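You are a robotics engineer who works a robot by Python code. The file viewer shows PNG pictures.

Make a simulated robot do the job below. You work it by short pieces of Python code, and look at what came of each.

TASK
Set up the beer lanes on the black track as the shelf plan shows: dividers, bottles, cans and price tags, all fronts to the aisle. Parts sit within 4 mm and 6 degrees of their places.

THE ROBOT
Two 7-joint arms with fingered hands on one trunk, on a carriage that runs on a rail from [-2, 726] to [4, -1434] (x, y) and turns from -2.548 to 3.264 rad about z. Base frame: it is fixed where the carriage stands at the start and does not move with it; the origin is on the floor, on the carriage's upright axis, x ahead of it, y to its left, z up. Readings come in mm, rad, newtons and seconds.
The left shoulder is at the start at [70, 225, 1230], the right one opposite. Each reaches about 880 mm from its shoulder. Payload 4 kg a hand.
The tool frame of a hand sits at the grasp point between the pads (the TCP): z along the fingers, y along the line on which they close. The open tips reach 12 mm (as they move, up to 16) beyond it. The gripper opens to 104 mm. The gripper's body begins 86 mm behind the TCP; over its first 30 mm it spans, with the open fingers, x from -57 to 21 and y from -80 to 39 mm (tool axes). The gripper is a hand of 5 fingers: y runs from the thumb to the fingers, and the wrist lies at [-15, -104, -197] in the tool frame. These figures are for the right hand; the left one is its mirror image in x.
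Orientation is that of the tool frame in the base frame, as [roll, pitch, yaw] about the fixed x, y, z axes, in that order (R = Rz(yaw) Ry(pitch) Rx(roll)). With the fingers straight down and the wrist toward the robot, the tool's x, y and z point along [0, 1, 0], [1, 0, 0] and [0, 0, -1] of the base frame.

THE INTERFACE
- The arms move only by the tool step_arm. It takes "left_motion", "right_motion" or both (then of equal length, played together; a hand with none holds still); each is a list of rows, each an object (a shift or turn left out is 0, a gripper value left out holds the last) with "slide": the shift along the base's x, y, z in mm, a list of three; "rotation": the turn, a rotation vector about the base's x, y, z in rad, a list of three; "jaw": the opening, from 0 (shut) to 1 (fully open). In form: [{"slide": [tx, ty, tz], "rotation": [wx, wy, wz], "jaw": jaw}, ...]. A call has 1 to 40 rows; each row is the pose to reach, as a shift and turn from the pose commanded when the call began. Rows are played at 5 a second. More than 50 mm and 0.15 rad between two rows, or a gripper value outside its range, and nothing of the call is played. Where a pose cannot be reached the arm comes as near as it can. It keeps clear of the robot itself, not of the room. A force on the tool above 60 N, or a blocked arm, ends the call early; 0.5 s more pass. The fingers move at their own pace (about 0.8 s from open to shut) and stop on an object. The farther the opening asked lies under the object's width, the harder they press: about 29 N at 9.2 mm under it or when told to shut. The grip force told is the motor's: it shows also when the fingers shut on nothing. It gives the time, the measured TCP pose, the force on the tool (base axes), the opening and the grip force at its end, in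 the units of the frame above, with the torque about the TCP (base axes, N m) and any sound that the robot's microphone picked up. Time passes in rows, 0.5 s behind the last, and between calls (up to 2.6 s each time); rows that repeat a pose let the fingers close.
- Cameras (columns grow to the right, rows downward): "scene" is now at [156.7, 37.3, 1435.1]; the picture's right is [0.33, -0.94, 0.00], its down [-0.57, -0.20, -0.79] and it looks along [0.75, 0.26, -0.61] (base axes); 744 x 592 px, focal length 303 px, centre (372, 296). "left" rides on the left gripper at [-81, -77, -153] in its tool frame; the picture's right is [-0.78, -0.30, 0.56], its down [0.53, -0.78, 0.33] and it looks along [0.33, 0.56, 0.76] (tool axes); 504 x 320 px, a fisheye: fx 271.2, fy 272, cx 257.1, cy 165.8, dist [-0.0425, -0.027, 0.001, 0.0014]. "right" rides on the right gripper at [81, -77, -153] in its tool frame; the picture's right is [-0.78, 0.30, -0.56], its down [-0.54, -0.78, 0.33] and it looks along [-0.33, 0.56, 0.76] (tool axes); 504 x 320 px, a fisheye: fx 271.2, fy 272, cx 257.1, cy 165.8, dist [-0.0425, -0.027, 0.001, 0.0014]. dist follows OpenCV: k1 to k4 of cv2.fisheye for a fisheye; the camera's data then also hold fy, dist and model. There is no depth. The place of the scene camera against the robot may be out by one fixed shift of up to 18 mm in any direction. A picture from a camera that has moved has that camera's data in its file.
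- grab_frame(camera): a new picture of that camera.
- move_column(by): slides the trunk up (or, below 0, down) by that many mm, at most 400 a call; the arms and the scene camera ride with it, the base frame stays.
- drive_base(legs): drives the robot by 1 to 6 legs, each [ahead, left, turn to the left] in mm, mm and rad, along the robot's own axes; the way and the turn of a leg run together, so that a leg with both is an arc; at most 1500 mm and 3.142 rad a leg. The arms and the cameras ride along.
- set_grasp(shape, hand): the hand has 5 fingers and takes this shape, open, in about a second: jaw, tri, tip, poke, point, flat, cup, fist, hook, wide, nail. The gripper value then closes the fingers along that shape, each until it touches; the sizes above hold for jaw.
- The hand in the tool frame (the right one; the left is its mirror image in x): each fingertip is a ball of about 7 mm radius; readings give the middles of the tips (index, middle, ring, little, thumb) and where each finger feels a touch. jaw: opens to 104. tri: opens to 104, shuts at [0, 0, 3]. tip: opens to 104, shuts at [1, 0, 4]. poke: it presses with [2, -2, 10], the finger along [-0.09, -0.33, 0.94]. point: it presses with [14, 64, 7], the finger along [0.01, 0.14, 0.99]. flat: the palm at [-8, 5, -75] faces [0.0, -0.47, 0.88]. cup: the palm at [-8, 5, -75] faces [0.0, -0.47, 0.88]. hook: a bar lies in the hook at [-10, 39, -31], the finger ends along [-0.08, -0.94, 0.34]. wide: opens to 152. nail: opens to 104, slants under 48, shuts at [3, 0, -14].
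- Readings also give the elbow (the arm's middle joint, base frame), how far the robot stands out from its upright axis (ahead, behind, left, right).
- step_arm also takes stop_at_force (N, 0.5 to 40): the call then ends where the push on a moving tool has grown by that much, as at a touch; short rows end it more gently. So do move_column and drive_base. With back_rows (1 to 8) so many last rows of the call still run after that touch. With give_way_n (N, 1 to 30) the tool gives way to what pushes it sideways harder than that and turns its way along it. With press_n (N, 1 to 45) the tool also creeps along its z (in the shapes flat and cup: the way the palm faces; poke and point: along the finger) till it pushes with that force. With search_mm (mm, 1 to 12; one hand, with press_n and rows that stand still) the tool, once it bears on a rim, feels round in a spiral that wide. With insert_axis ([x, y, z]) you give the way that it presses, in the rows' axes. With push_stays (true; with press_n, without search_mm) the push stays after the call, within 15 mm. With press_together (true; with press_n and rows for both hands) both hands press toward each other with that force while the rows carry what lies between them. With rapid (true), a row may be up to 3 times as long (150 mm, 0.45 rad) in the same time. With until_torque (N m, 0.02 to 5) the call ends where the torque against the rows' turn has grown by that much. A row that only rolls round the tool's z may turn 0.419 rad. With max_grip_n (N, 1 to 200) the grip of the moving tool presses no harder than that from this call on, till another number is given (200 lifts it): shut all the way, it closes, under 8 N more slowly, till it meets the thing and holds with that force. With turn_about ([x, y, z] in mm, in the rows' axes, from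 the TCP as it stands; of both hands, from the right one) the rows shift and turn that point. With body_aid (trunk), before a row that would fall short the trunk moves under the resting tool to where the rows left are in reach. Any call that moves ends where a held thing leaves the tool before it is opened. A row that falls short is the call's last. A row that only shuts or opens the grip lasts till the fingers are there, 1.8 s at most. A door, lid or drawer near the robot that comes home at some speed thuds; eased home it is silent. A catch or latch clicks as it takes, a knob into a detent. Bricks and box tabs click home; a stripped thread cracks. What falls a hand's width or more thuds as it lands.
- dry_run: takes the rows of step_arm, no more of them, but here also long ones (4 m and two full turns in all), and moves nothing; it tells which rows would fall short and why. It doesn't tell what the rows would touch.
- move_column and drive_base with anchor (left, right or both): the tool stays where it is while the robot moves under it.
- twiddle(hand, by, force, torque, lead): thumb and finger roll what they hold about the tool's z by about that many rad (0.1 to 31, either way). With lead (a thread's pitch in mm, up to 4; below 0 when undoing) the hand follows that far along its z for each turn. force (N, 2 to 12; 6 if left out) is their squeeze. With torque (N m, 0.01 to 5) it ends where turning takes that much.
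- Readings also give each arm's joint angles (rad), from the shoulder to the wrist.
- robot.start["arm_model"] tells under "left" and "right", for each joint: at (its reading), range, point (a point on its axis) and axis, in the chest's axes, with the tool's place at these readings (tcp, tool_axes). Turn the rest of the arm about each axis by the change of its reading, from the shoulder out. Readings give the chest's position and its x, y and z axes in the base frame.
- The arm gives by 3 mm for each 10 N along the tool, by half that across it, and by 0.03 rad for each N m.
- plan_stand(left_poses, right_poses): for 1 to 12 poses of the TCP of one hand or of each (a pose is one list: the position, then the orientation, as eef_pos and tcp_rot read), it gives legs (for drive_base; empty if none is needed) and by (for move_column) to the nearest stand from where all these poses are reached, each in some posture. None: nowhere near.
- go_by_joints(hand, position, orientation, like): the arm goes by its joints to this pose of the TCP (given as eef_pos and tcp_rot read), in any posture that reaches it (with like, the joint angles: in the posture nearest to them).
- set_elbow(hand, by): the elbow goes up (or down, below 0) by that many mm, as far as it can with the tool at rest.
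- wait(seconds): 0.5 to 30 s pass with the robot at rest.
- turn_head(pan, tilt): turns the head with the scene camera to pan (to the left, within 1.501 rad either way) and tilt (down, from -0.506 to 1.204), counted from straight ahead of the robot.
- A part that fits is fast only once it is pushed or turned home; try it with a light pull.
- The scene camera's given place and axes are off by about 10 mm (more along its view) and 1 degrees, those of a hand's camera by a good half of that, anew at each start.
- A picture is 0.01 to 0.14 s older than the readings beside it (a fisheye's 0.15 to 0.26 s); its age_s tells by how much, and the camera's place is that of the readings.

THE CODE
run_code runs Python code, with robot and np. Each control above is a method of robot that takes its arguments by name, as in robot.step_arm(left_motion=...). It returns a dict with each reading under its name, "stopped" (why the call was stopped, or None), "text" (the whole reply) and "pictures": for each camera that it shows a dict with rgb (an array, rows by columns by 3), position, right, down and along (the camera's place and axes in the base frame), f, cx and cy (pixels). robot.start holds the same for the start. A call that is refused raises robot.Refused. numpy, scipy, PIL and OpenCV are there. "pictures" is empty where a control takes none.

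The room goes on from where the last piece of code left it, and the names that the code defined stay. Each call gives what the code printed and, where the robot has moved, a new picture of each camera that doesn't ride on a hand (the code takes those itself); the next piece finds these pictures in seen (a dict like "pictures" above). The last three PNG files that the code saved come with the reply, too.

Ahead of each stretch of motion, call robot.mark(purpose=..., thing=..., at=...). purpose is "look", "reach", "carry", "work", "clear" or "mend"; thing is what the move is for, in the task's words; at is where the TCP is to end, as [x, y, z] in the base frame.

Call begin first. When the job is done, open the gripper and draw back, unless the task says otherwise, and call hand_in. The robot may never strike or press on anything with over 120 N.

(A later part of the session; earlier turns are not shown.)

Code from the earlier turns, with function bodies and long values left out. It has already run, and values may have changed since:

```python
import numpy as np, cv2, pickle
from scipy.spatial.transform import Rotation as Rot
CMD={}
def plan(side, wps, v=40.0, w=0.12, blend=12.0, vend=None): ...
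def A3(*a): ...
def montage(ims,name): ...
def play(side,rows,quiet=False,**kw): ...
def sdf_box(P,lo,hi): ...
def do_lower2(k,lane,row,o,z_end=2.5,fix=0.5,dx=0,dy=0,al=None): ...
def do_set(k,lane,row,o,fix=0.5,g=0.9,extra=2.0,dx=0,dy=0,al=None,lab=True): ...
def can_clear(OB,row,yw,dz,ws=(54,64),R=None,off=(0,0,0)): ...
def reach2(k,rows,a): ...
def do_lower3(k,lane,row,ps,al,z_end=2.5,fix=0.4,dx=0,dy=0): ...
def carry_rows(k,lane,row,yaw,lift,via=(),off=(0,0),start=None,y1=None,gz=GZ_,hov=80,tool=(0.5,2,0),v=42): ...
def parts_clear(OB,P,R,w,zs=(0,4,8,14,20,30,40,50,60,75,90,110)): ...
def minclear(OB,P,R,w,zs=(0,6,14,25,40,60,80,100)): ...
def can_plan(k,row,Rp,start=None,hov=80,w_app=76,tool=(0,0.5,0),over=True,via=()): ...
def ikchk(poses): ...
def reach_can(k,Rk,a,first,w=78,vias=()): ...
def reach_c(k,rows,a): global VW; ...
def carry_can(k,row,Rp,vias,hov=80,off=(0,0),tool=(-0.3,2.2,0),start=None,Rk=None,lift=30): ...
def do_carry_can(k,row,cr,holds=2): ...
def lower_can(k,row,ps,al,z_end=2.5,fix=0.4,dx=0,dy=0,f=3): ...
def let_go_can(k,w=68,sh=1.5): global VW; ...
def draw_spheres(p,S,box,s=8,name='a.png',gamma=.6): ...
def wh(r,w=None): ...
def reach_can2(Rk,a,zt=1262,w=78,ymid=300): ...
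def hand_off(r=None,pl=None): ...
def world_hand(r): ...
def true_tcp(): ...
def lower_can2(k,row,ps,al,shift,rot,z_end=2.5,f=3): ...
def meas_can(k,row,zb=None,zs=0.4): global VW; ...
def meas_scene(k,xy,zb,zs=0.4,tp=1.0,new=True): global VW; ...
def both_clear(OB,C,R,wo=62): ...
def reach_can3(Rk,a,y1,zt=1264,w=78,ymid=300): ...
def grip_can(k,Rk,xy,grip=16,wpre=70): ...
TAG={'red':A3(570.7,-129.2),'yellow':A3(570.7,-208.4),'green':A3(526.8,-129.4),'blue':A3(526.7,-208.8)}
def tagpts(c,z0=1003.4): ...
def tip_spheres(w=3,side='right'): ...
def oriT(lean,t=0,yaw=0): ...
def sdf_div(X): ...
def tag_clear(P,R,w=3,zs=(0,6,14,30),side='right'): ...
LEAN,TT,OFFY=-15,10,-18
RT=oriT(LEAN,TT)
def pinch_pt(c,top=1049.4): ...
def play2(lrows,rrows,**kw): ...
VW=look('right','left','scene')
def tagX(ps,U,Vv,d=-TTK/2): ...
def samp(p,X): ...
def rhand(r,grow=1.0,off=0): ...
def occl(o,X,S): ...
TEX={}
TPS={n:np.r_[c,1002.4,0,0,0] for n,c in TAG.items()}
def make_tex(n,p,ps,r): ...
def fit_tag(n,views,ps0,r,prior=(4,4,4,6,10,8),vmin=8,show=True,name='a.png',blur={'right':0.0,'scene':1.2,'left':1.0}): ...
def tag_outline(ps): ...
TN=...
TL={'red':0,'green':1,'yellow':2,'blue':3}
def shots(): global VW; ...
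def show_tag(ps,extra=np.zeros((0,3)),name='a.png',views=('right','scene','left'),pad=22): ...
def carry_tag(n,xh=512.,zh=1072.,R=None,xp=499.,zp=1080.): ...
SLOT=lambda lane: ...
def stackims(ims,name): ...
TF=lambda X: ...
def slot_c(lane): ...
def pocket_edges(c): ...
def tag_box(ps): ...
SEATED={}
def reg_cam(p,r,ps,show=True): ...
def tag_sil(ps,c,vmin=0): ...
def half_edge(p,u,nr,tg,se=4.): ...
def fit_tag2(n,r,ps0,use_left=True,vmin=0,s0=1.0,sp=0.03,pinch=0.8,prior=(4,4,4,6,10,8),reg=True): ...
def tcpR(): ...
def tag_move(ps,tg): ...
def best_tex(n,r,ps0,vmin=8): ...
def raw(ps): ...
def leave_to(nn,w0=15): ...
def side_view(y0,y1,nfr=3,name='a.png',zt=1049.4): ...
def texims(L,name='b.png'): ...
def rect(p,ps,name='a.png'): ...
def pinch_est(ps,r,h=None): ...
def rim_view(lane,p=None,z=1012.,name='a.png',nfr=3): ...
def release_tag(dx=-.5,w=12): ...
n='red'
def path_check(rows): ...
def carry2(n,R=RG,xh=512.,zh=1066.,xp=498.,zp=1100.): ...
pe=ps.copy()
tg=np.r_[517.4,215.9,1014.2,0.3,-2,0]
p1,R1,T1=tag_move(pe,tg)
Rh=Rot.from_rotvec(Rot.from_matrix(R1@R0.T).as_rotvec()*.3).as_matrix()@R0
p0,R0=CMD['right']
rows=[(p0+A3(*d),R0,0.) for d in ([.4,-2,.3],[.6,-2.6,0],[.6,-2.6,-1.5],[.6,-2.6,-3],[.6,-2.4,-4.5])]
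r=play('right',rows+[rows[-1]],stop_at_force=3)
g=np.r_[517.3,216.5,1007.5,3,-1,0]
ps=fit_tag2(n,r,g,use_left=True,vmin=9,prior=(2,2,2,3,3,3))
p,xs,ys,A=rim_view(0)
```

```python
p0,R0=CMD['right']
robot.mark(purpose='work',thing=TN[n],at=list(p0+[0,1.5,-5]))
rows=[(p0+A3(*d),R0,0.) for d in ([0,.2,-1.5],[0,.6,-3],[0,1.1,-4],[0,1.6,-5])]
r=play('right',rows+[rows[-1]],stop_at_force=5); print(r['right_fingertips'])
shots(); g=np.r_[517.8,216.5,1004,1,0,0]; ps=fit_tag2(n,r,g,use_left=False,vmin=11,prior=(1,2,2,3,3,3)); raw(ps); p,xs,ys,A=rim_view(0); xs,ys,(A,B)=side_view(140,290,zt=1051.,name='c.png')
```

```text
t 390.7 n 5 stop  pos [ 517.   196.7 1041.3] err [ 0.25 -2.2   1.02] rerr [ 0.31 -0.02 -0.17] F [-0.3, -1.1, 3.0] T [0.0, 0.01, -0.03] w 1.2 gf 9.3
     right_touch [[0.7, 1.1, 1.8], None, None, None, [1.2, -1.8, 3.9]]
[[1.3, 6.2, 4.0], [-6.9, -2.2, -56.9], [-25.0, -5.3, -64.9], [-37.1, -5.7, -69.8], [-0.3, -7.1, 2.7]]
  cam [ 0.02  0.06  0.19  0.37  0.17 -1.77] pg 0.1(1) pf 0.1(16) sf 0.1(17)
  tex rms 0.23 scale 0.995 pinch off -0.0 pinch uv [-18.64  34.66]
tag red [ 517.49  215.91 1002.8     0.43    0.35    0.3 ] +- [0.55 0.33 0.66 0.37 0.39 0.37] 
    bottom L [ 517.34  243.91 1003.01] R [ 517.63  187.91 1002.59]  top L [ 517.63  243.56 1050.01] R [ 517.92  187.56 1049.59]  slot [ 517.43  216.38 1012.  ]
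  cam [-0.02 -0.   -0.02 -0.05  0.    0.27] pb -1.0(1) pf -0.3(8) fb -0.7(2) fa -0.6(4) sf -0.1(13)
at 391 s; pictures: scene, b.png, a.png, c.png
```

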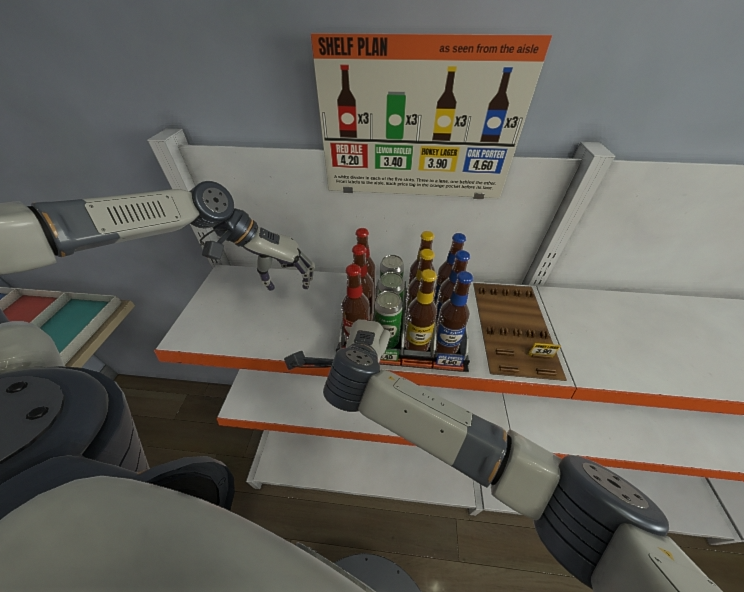

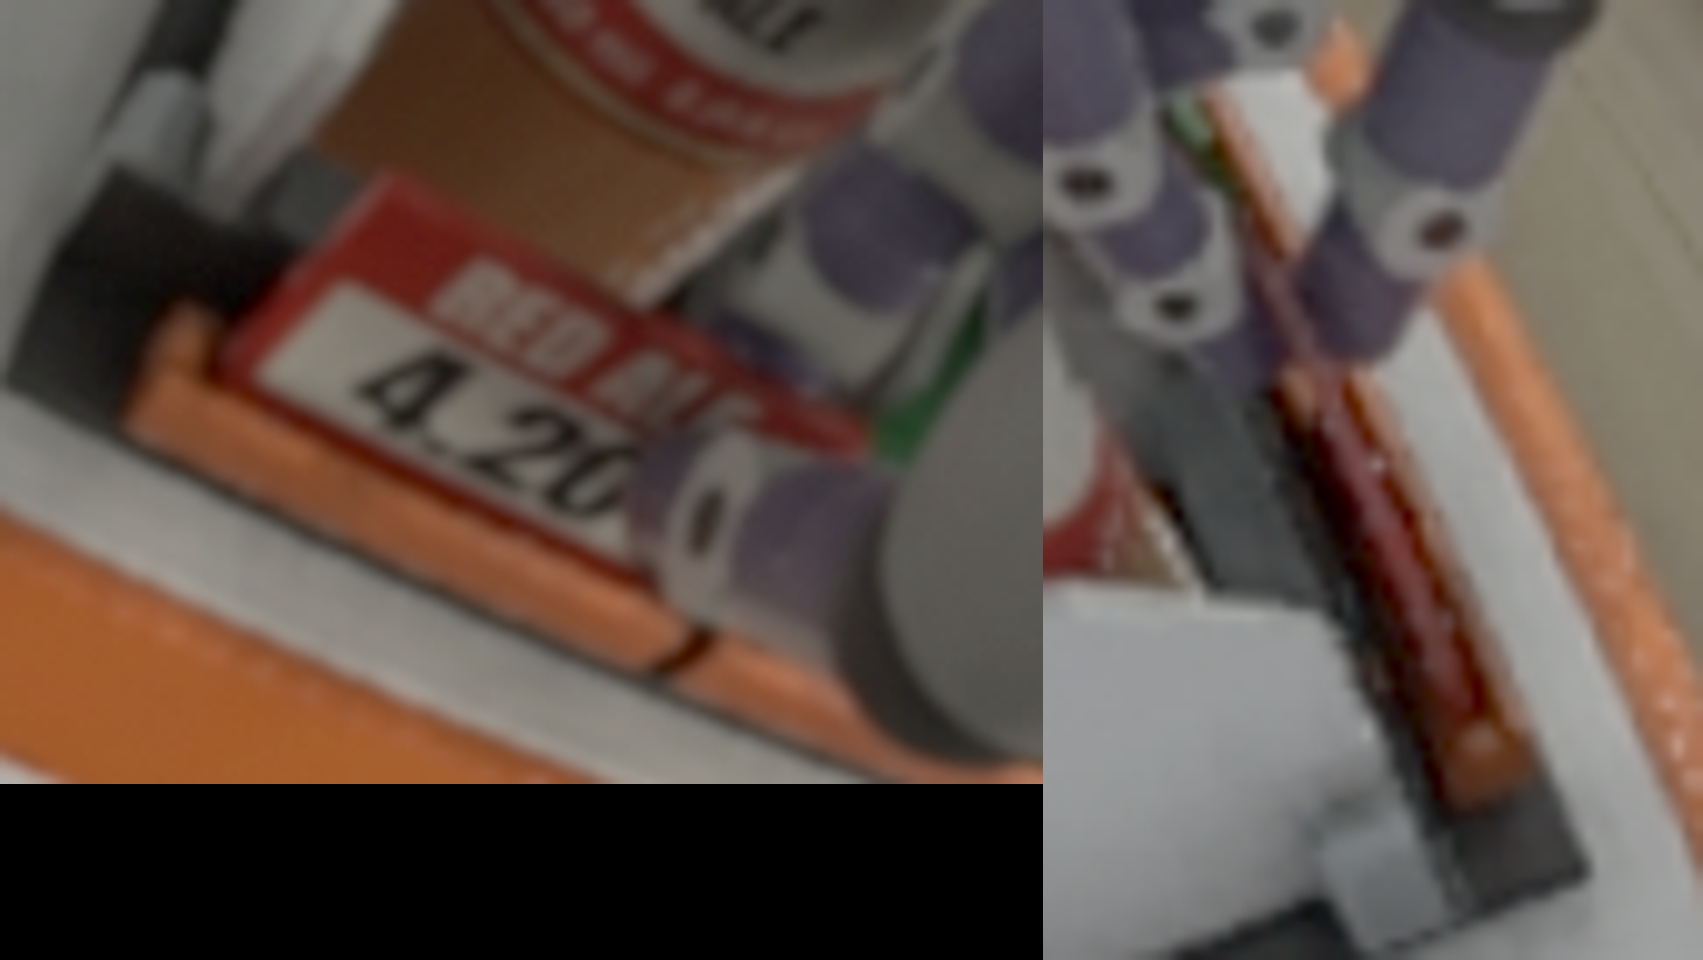

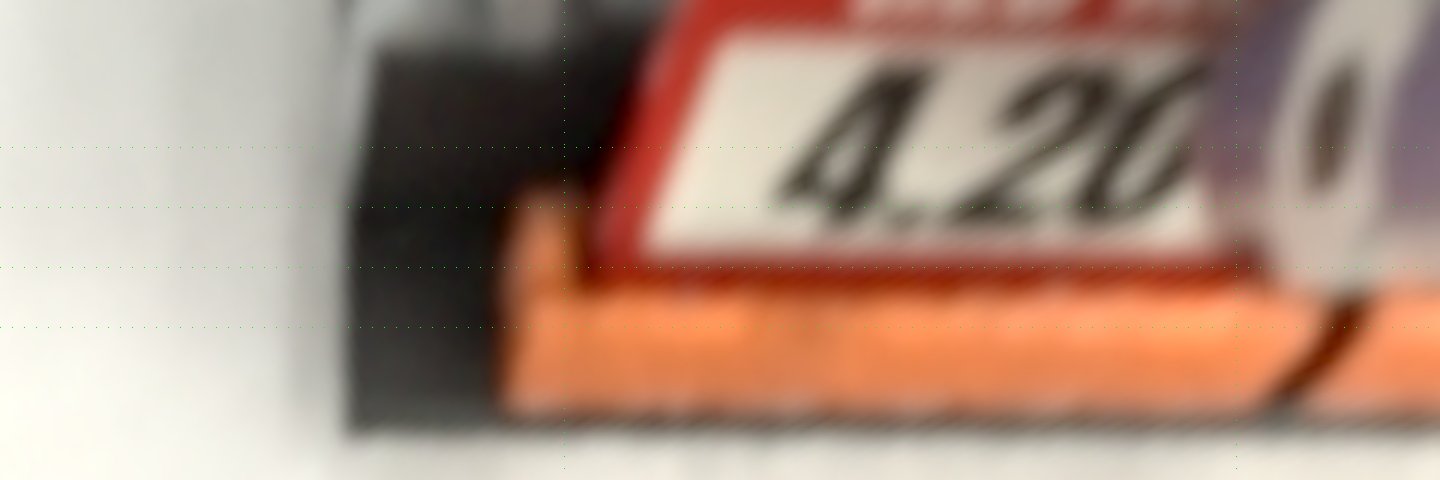

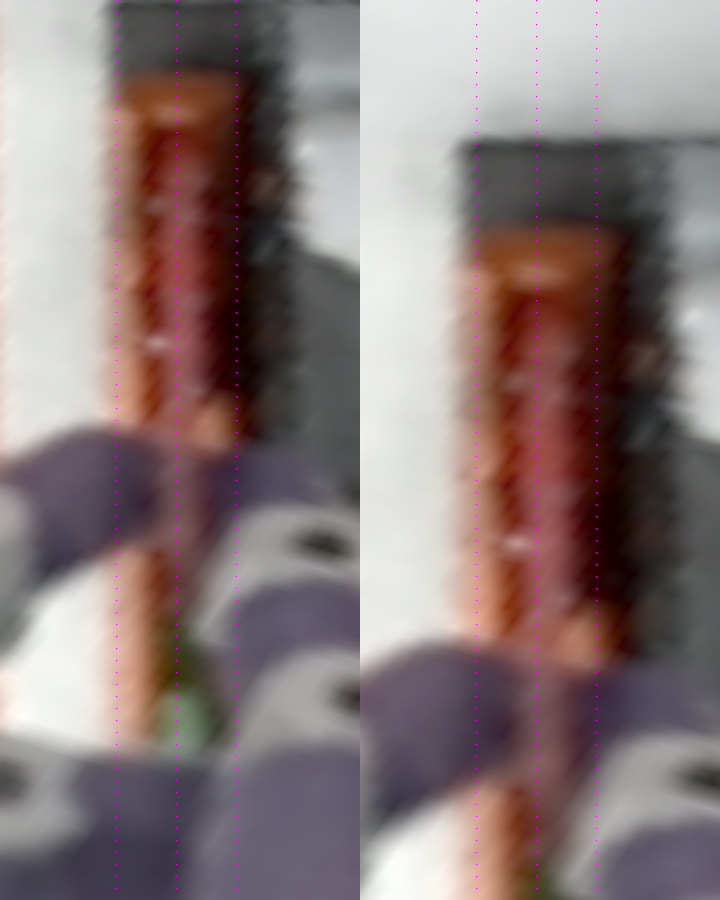

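```python
r=release_tag(dx=-.7,w=11); print(r['right_fingertips'])
shots(); psr=fit_tag2(n,r,np.r_[517.8,216.2,1003.7,0,0,0],use_left=False,vmin=11,pinch=0,prior=(1,2,1,3,5,3)); raw(psr); xs,ys,(A,B)=side_view(110,290,zt=1051.,name='c.png')
```

```text
t 392.9 n 5 stop  pos [ 516.8  197.3 1066. ] err [ 1.25 -1.6  -1.28] rerr [ 0.31 -0.02 -0.17] F [-0.9, -0.5, 0.1] T [0.01, -0.02, 0.02] w 11.4 gf 0.0
[[0.9, 11.9, 3.7], [-8.7, -5.0, -46.8], [-25.6, -7.4, -56.2], [-36.2, -7.5, -62.0], [0.2, -12.6, 3.7]]
  cam [ 0.01  0.07  0.22  0.01  1.24 -4.05] pb -0.7(1) pg 0.0(5) pf 0.1(22) fa -0.3(1) sf 0.1(20)
  tex rms 0.16 scale 0.996 pinch off 0.1 pinch uv [-18.52  57.02]
tag red [ 517.37  215.7  1003.5    -0.35   -0.45   -0.03] +- [0.5  0.3  0.72 0.32 0.32 0.29] 
    bottom L [ 517.38  243.7  1003.33] R [ 517.35  187.7  1003.67]  top L [ 517.01  243.99 1050.33] R [ 516.98  187.99 1050.66]  slot [ 517.43  216.38 1012.  ]
  cam [-0.03 -0.    0.01  0.03  0.    0.34] pb -1.3(1) pf -0.2(11) fb -0.4(2) fa -0.7(3) sf -0.1(15)
at 393 s; pictures: scene, b.png, c.png
```

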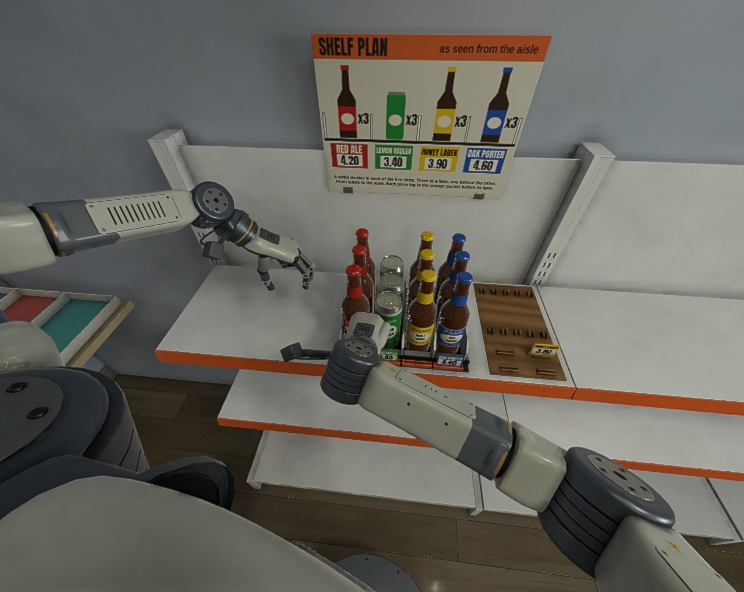

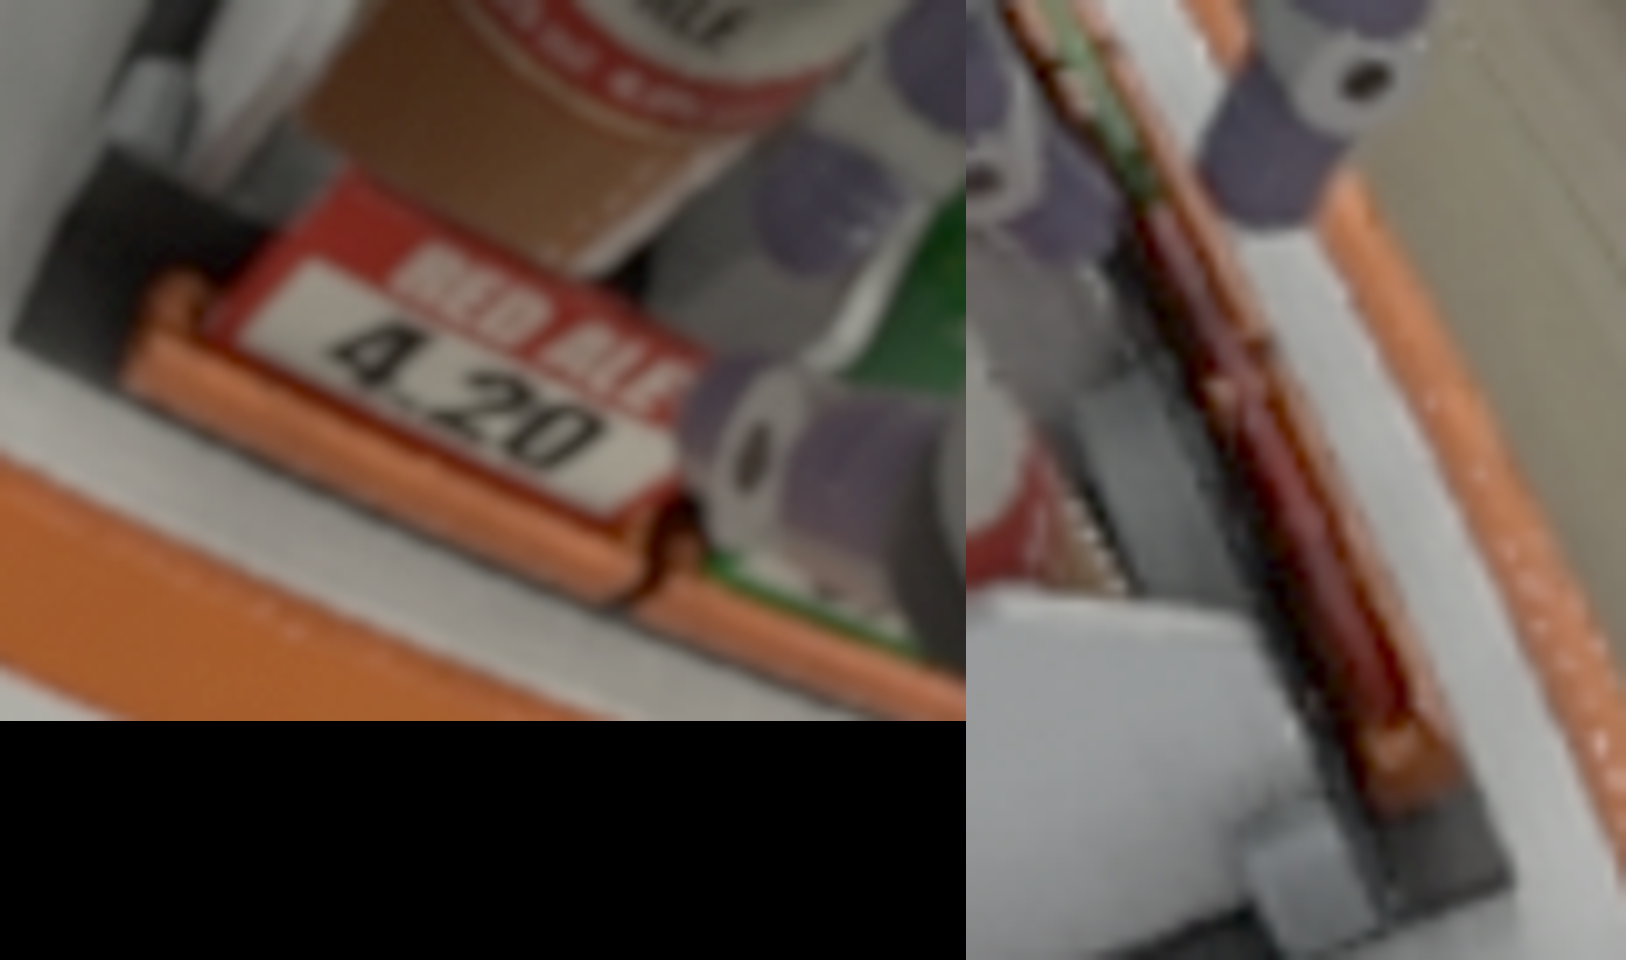

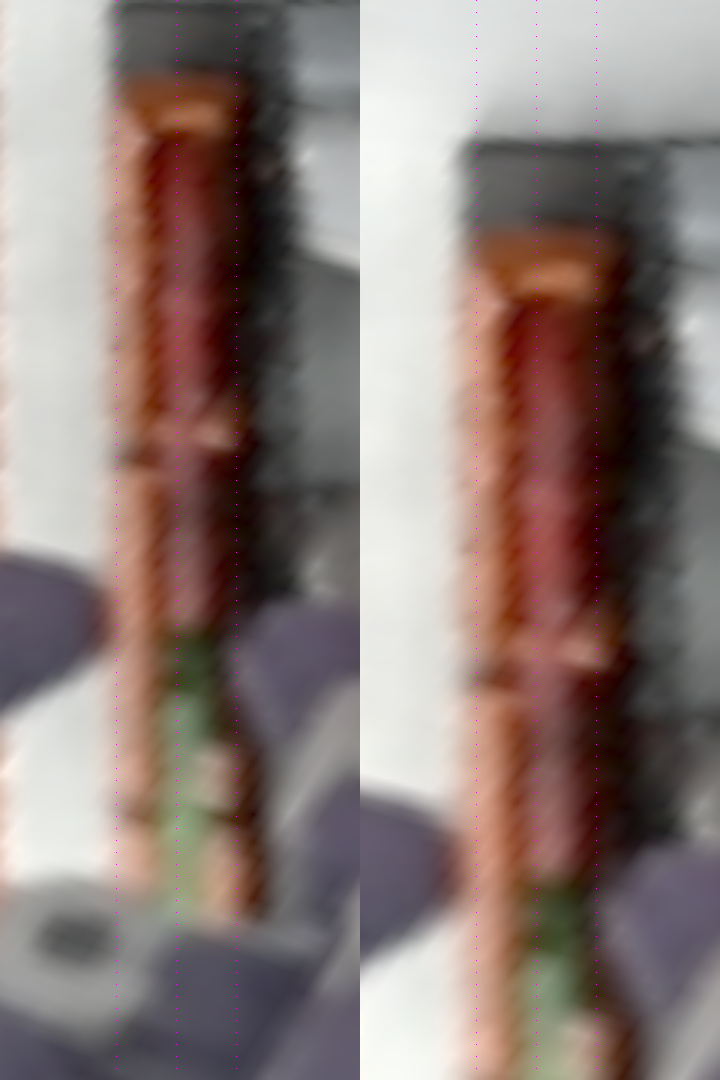

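```python
SEATED['red']=psr.copy(); CMD['right'][0]=CMD['right'][0]+[0,-2.2,0]; p,R=CMD['right']; n='yellow'; a=pinch_pt(TAG[n])
W=[(p+[-8,-6,12],None,None,14),(A3(498,p[1]-50,1088),None,None,32),(A3(498,-60,1090),RT,26/104,44),(a+[-22,40,39],None,None,38),(a+[-4,7,33],None,None,22),(a+[0,0,30],None,None,8)]
rows=plan('right',W,blend=10); print([(np.round(q[0]).tolist(),min(v[0] for v in tag_clear(q[0],q[1],q[2]*104,zs=(0,)).values())) for q in rows])
robot.mark(purpose='reach',thing=TN[n],at=list(a))
r=play('right',rows+[rows[-1]])
shots(); montage([rect(VW['right'],TPS['yellow'])],'a.png'); show_tag(TPS[n],views=('right','scene'),name='b.png')
```

```text
[([511.0, 193.0, 1074.0], 11.3), ([504.0, 176.0, 1082.0], 21.7), ([499.0, 145.0, 1087.0], 20.0), ([498.0, 106.0, 1088.0], 24.7), ([498.0, 63.0, 1089.0], 17.1), ([498.0, 21.0, 1089.0], 18.0), ([498.0, -20.0, 1090.0], 22.8), ([501.0, -61.0, 1090.0], 30.4), ([512.0, -95.0, 1088.0], 56.2), ([526.0, -129.0, 1086.0], 88.0), ([539.0, -162.0, 1083.0], 120.5), ([551.0, -190.0, 1081.0], 148.5), ([561.0, -209.0, 1078.0], 167.4), ([568.0, -222.0, 1075.0], 162.8), ([571.0, -226.0, 1073.0], 159.8)]
t 396.1 n 16 stop  pos [ 571.5 -226.5 1072.1] err [ 0.8 -0.1 -0.8] rerr [ 0.14 -0.05 -0.26] F [-0.3, 0.0, 0.0] T [0.0, 0.02, 0.03] w 27.1 gf 0.0
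at 396 s; pictures: scene, a.png, b.png
```

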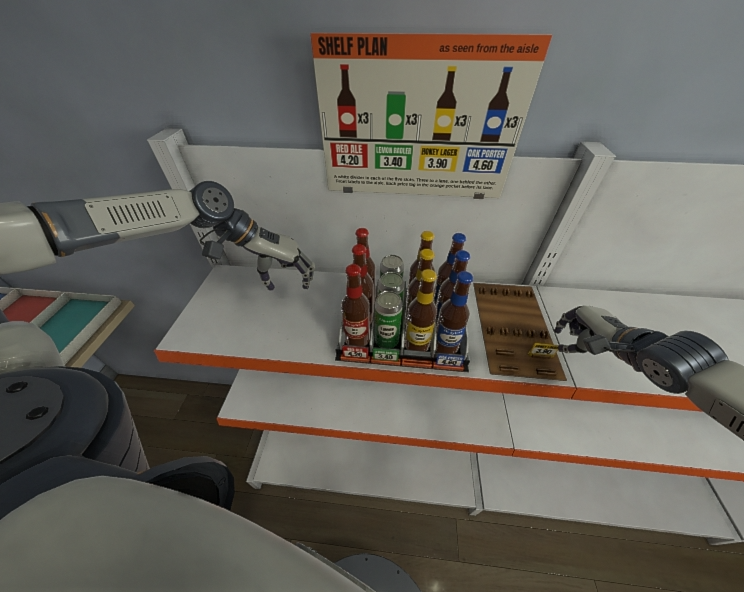

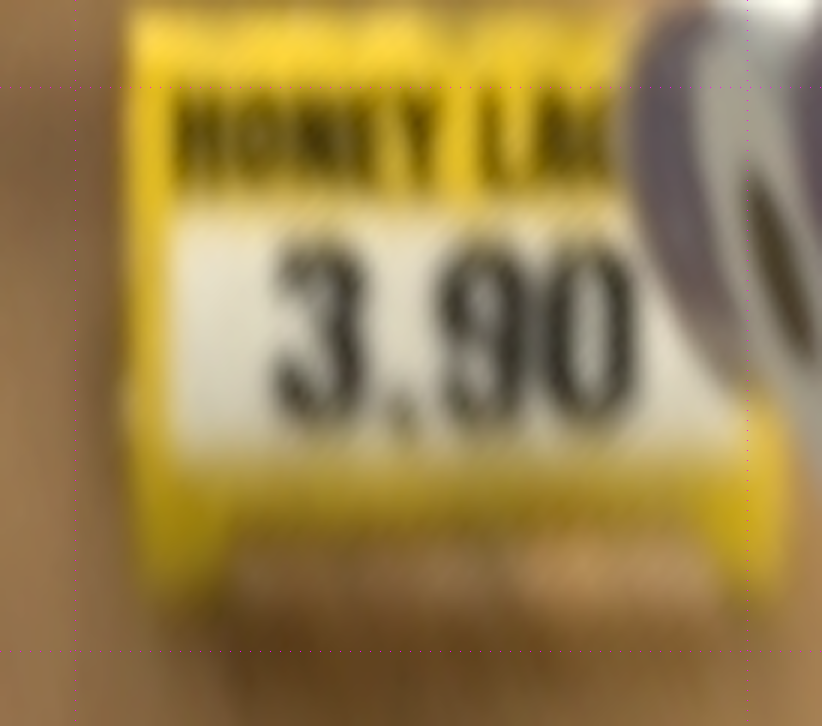

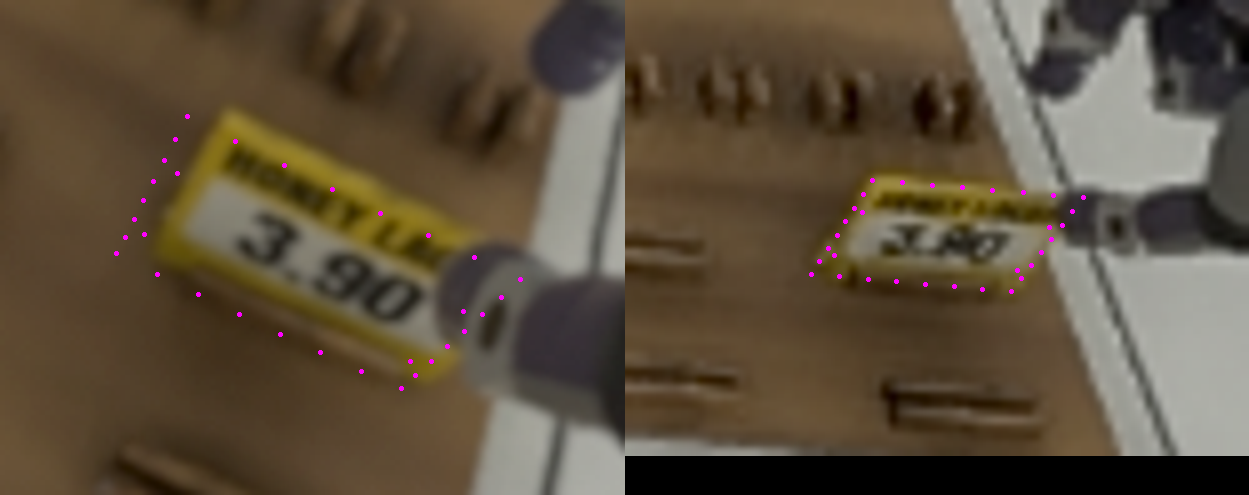

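```python
print(make_tex('yellow',VW['right'],TPS['yellow']+[0,-4.1,4.3,0,0,0],r)); texims([TEX[k][0] for k in ('green','red','blue','yellow')],'c.png')
a=pinch_pt(TAG[n])+[.8,-1.5,0]; robot.mark(purpose='reach',thing=TN[n],at=list(a))
rows=plan('right',[(a+[0,0,12],RT,None,12),(a,None,18/104,8)],blend=4)+[(a,RT,0.)]
r=play('right',rows,max_grip_n=9); print(r['right_fingertips'])
shots(); ps=best_tex(n,r,TPS[n]+[1,-2,1,0,0,0]); ps=fit_tag2(n,r,ps,use_left=False,reg=False,prior=(2,2,2,3,3,3)); show_tag(ps,views=('right','scene'))
rows=carry2(n); path_check(rows)
```

```text
0.750201450443191
t 398.6 n 5 stop  pos [ 571.4 -228.1 1042.3] err [-0.1 -0.2 -0.6] rerr [ 0.09 -0.05 -0.32] F [-0.4, -0.1, 0.5] T [-0.01, 0.03, 0.02] w 0.1 gf 9.1
     right_touch [[2.7, 0.1, 2.0], None, None, None, [0.5, -3.6, 4.2]]
[[2.1, 4.1, 3.7], [-8.9, -4.2, -50.0], [-25.4, -6.9, -58.4], [-35.6, -8.3, -64.0], [0.0, -8.2, 3.1]]
ncc 0.90 [ 569.56 -209.36 1005.61    0.03    1.12    0.47]
  tex rms 0.22 scale 1.000 pinch off -0.1 pinch uv [-17.6   33.85]
tag yellow [ 569.71 -209.46 1005.4    -0.11    1.15    0.35] +- [0.66 0.25 0.83 0.41 0.44 0.47] 
    bottom L [ 569.54 -181.46 1005.35] R [ 569.88 -237.46 1005.46]  top L [ 570.48 -181.36 1052.34] R [ 570.83 -237.36 1052.45]  slot [ 517.79   76.6  1012.  ]
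([571.0, -228.0, 1047.0], 151.1, 141.4)
([570.0, -228.0, 1053.0], 151.1, 146.1)
([567.0, -227.0, 1065.0], 150.3, 156.8)
([560.0, -222.0, 1078.0], 145.3, 171.4)
([543.0, -198.0, 1086.0], 121.5, 156.4)
([526.0, -171.0, 1092.0], 94.1, 129.0)
([509.0, -144.0, 1098.0], 66.7, 103.2)
([502.0, -106.0, 1101.0], 29.4, 67.2)
([500.0, -65.0, 1101.0], 15.2, 44.6)
([498.0, -25.0, 1102.0], 14.0, 32.8)
([499.0, 11.0, 1101.0], 14.2, 21.9)
([500.0, 44.0, 1099.0], 12.2, 24.8)
([504.0, 55.0, 1090.0], 9.1, 19.4)
([508.0, 58.0, 1078.0], 11.9, 13.9)
([511.0, 59.0, 1071.0], 10.6, 11.6)
([512.0, 59.0, 1066.0], 9.3, 10.4)
at 399 s; pictures: scene, a.png
```

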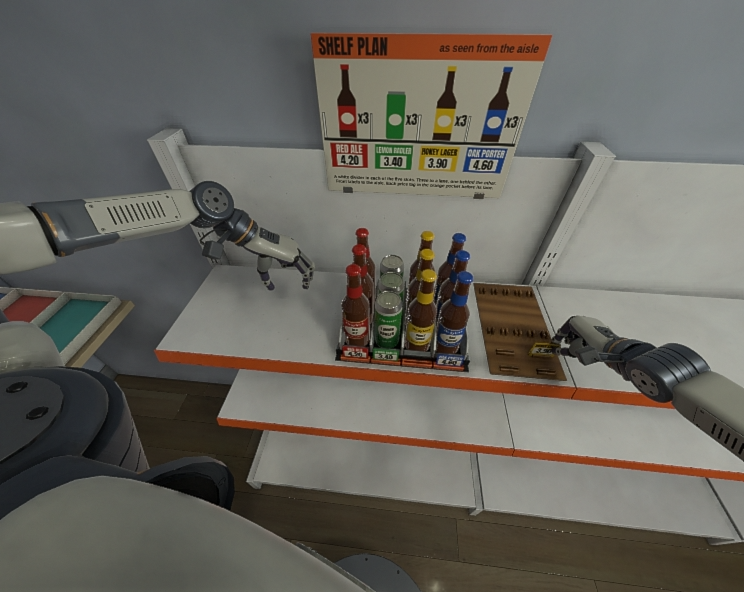

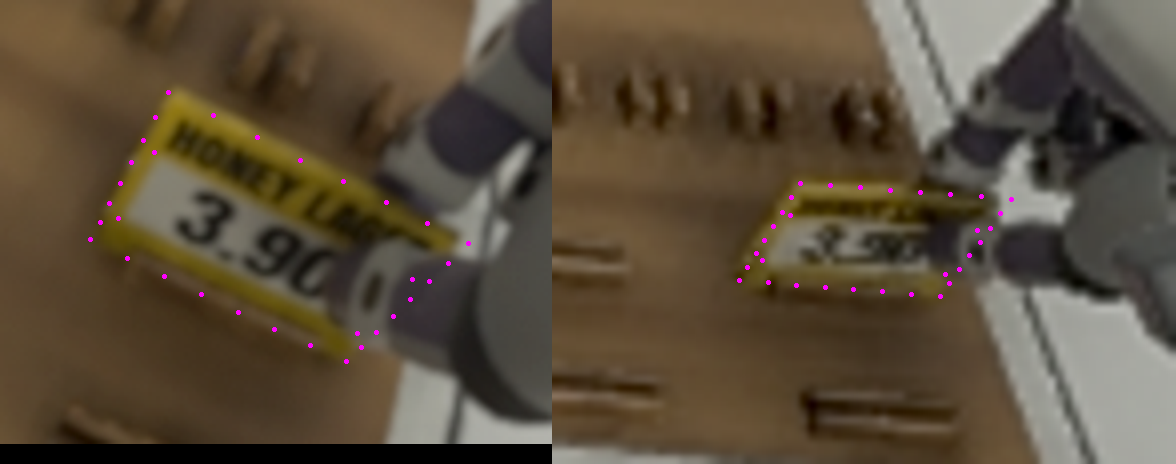

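```python
rows=carry2(n,zh=1062.)
sc=slot_c(TL[n]); robot.mark(purpose='carry',thing=TN[n],at=[513,sc[1]+OFFY,1056])
r=play('right',rows+[rows[-1]]); print(r['right_fingertips'])
shots(); T=tcpR(); g=np.r_[T+[6,17,-39.5],0,-8,0]
ps=best_tex(n,r,g); ps0=fit_tag2(n,r,ps,use_left=False,prior=(2,2,2,3,3,3)); q=pinch_est(ps0,r); 
shots(); ps=fit_tag2(n,r,q,use_left=True,prior=(2,2,2,3,3,3)); raw(ps); p,xs,ys,A=rim_view(2); print(p['position']); xs,ys,(A,B)=side_view(20,170,zt=1022.,name='c.png')
```

```text
t 402.2 n 17 stop  pos [ 512.2   59.1 1060.7] err [ 0.2   0.22 -1.3 ] rerr [ 0.25 -0.08 -0.08] F [0.1, 0.0, 0.5] T [-0.01, 0.0, 0.01] w 0.1 gf 8.5
     right_touch [[1.4, -0.7, 3.6], None, None, None, [-0.3, -3.1, 3.9]]
[[2.1, 4.1, 3.7], [-8.6, -2.7, -58.9], [-24.7, -5.3, -64.4], [-36.9, -5.8, -70.6], [0.5, -8.8, 1.8]]
ncc 0.74 [ 516.58   77.41 1023.73   -1.81   -5.01   -1.89]
  cam [ 0.06  0.08  0.2  -1.66  1.04  0.85] pg 0.1(6) pf 0.1(19) sf 0.1(16)
  tex rms 0.23 scale 1.003 pinch off -0.4 pinch uv [-17.99  35.27]
tag yellow [ 515.53   78.73 1023.29   -1.81   -4.85   -1.99] +- [0.64 0.32 0.87 0.42 0.37 0.4 ] 
    bottom L [ 516.57  106.69 1022.41] R [ 514.48   50.76 1024.17]  top L [ 512.66  108.31 1069.22] R [ 510.57   52.38 1070.97]  slot [ 517.79   76.6  1012.  ]
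by pinch [ 514.15   79.33 1025.44] uv [-19.62  33.07]  TCPz-bottom 36.6
  cam [ 0.06  0.08  0.21 -1.66  1.04  0.84] pg 0.1(6) pf 0.1(19) sf 0.1(16)
  cam [0.17 0.04 0.03 0.14 0.96 0.1 ] pb -0.6(10) pg 0.3(2) pf 0.4(14) fb -0.5(5) fa -0.6(8) sf -0.1(19)
  tex rms 0.23 scale 1.007 pinch off -0.9 pinch uv [-17.85  36.03]
  left L 0.2/0.2(7) B -0.2/0.3(4)
tag yellow [ 516.05   78.52 1022.55   -1.83   -4.86   -2.06] +- [0.29 0.21 0.4  0.41 0.36 0.36] 
    bottom L [ 517.13  106.49 1021.66] R [ 514.97   50.56 1023.45]  top L [ 513.21  108.13 1068.47] R [ 511.05   52.2  1070.25]  slot [ 517.79   76.6  1012.  ]
[ 404.42  127.46 1199.59]
  cam [0.08 0.04 0.04 0.17 0.75 0.31] pb -0.6(11) pg 1.2(1) pf 0.3(15) fb -0.4(5) fa -0.7(7) sf -0.1(19)
at 402 s; pictures: scene, b.png, a.png, c.png
```

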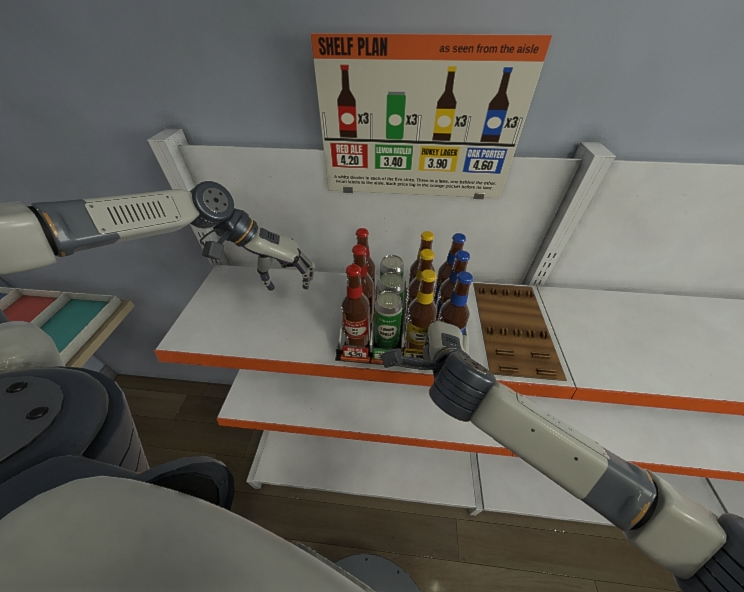

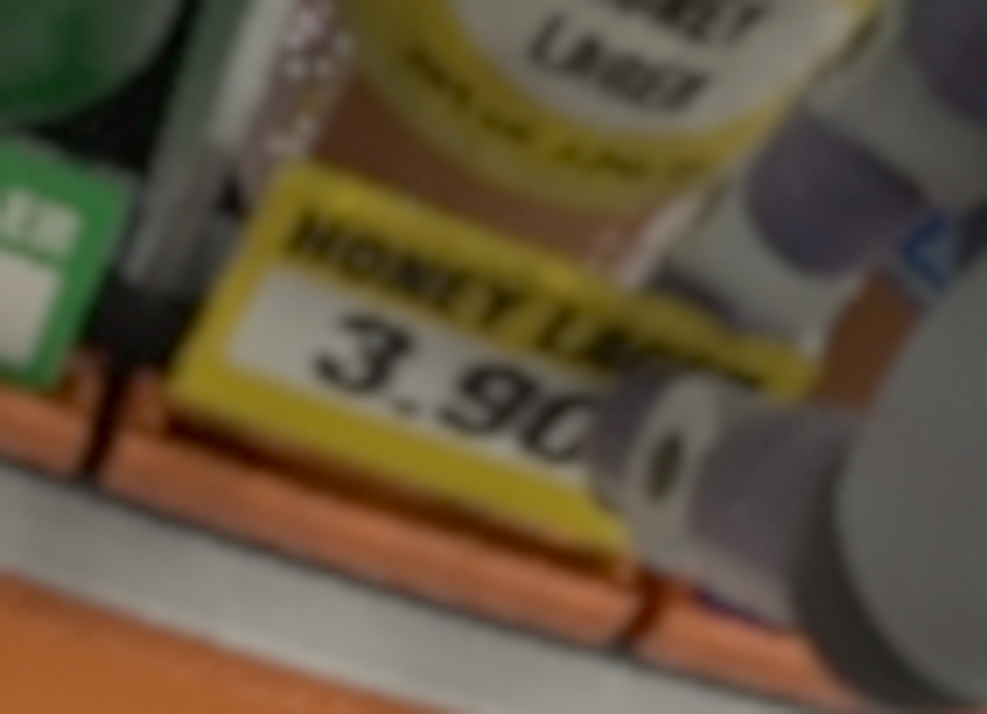

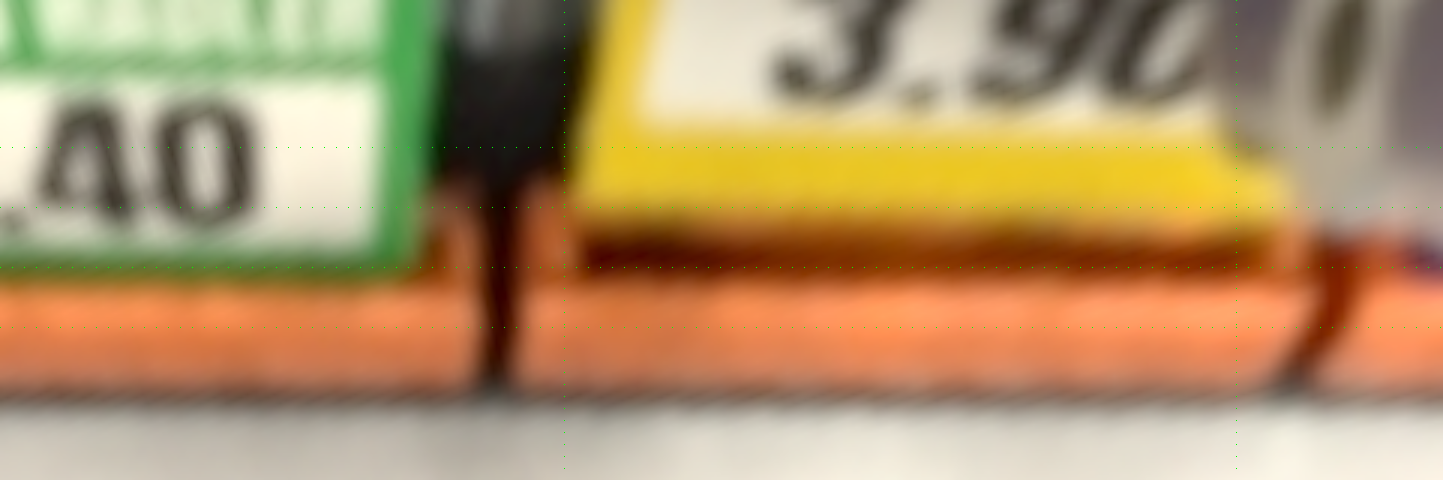

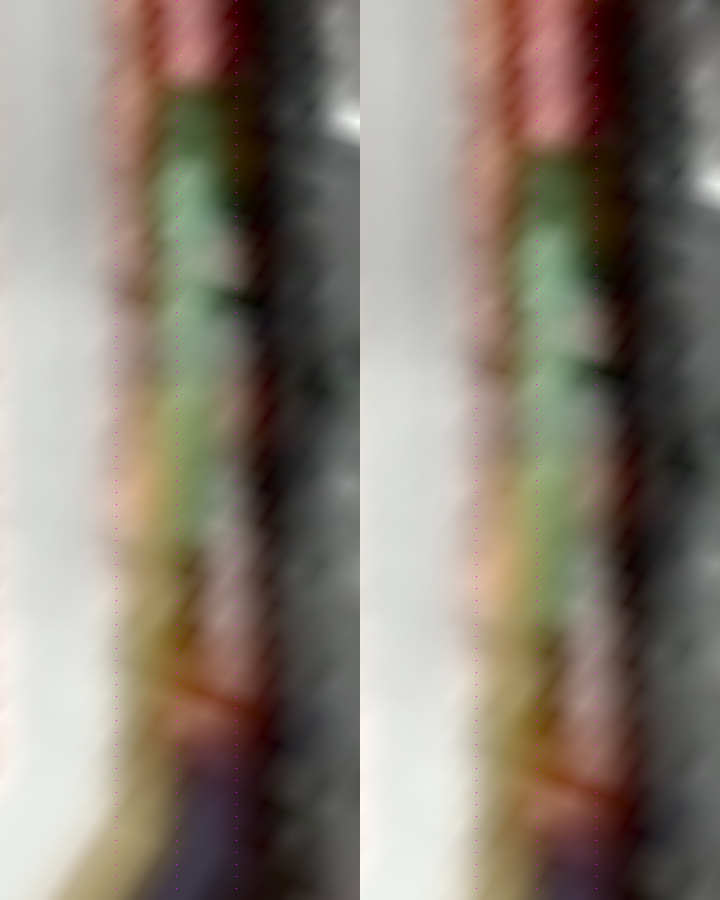

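```python
pe=ps.copy(); pe[0]=515.7; pe[1]=78.7; pe[2]=1023.
tg=np.r_[517.8,76.4,1015.5,-.7,pe[4],0.1]
p1,R1,T1=tag_move(pe,tg); print(p1,tag_clear(p1,R1,3,zs=(0,)),tag_clear(p1+[3.5,0,-13],R1,11,zs=(0,)))
S,N=tip_spheres(12,'right'); X=p1+[4,0,-13]+S[:,:3]@R1.T; q=SEATED['blue']; print('to blue',(sdf_box(X,(q[0]-1.5,q[1]-28,1000),(q[0]+1.5,q[1]+28,1051))-S[:,3]).min())
rows=plan('right',[(p1,R1,None,4)]); r=play('right',rows+[rows[-1]])
shots(); ps=fit_tag2(n,r,tg,use_left=False,prior=(1,2,2,3,3,3)); q=pinch_est(ps,r); raw(ps); p,xs,ys,A=rim_view(2); print(p['position'])
```

```text
[ 514.84   55.72 1054.12] {'idx': (3.7, 'div', 1), 'ring': (12.9, 'bF', -33), 'thumb': (13.9, 'div', 3)} {'idx': (0.8, 'div', -15), 'ring': (9.6, 'bF', -33), 'mid': (9.9, 'div', -32)}
to blue 10.099847377622117
t 403.3 n 5 stop  pos [ 515.1   55.3 1052.2] err [ 0.26 -0.42 -1.92] rerr [ 0.12  0.14 -0.23] F [0.1, 0.2, -0.2] T [0.02, 0.02, 0.02] w 0.1 gf 9.2
     right_touch [[0.9, -0.1, 3.6], None, None, None, [0.0, -2.9, 3.7]]
  cam [ 0.06  0.19  0.13 -1.04  1.16 -0.39] pg 0.0(6) pf 0.1(19) sf 0.2(17)
  tex rms 0.23 scale 1.004 pinch off -0.6 pinch uv [-17.75  35.88]
tag yellow [ 516.91   75.84 1014.93   -0.54   -4.58    0.1 ] +- [0.57 0.28 0.79 0.44 0.38 0.4 ] 
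    bottom L [ 516.88  103.84 1014.67] R [ 516.93   47.84 1015.19]  top L [ 513.13  104.28 1061.52] R [ 513.18   48.28 1062.04]  slot [ 517.79   76.6  1012.  ]
by pinch [ 516.21   76.1  1016.02] uv [-18.71  35.07]  TCPz-bottom 38.1
[ 403.91  117.25 1194.16]
at 403 s; pictures: scene, b.png, a.png
```

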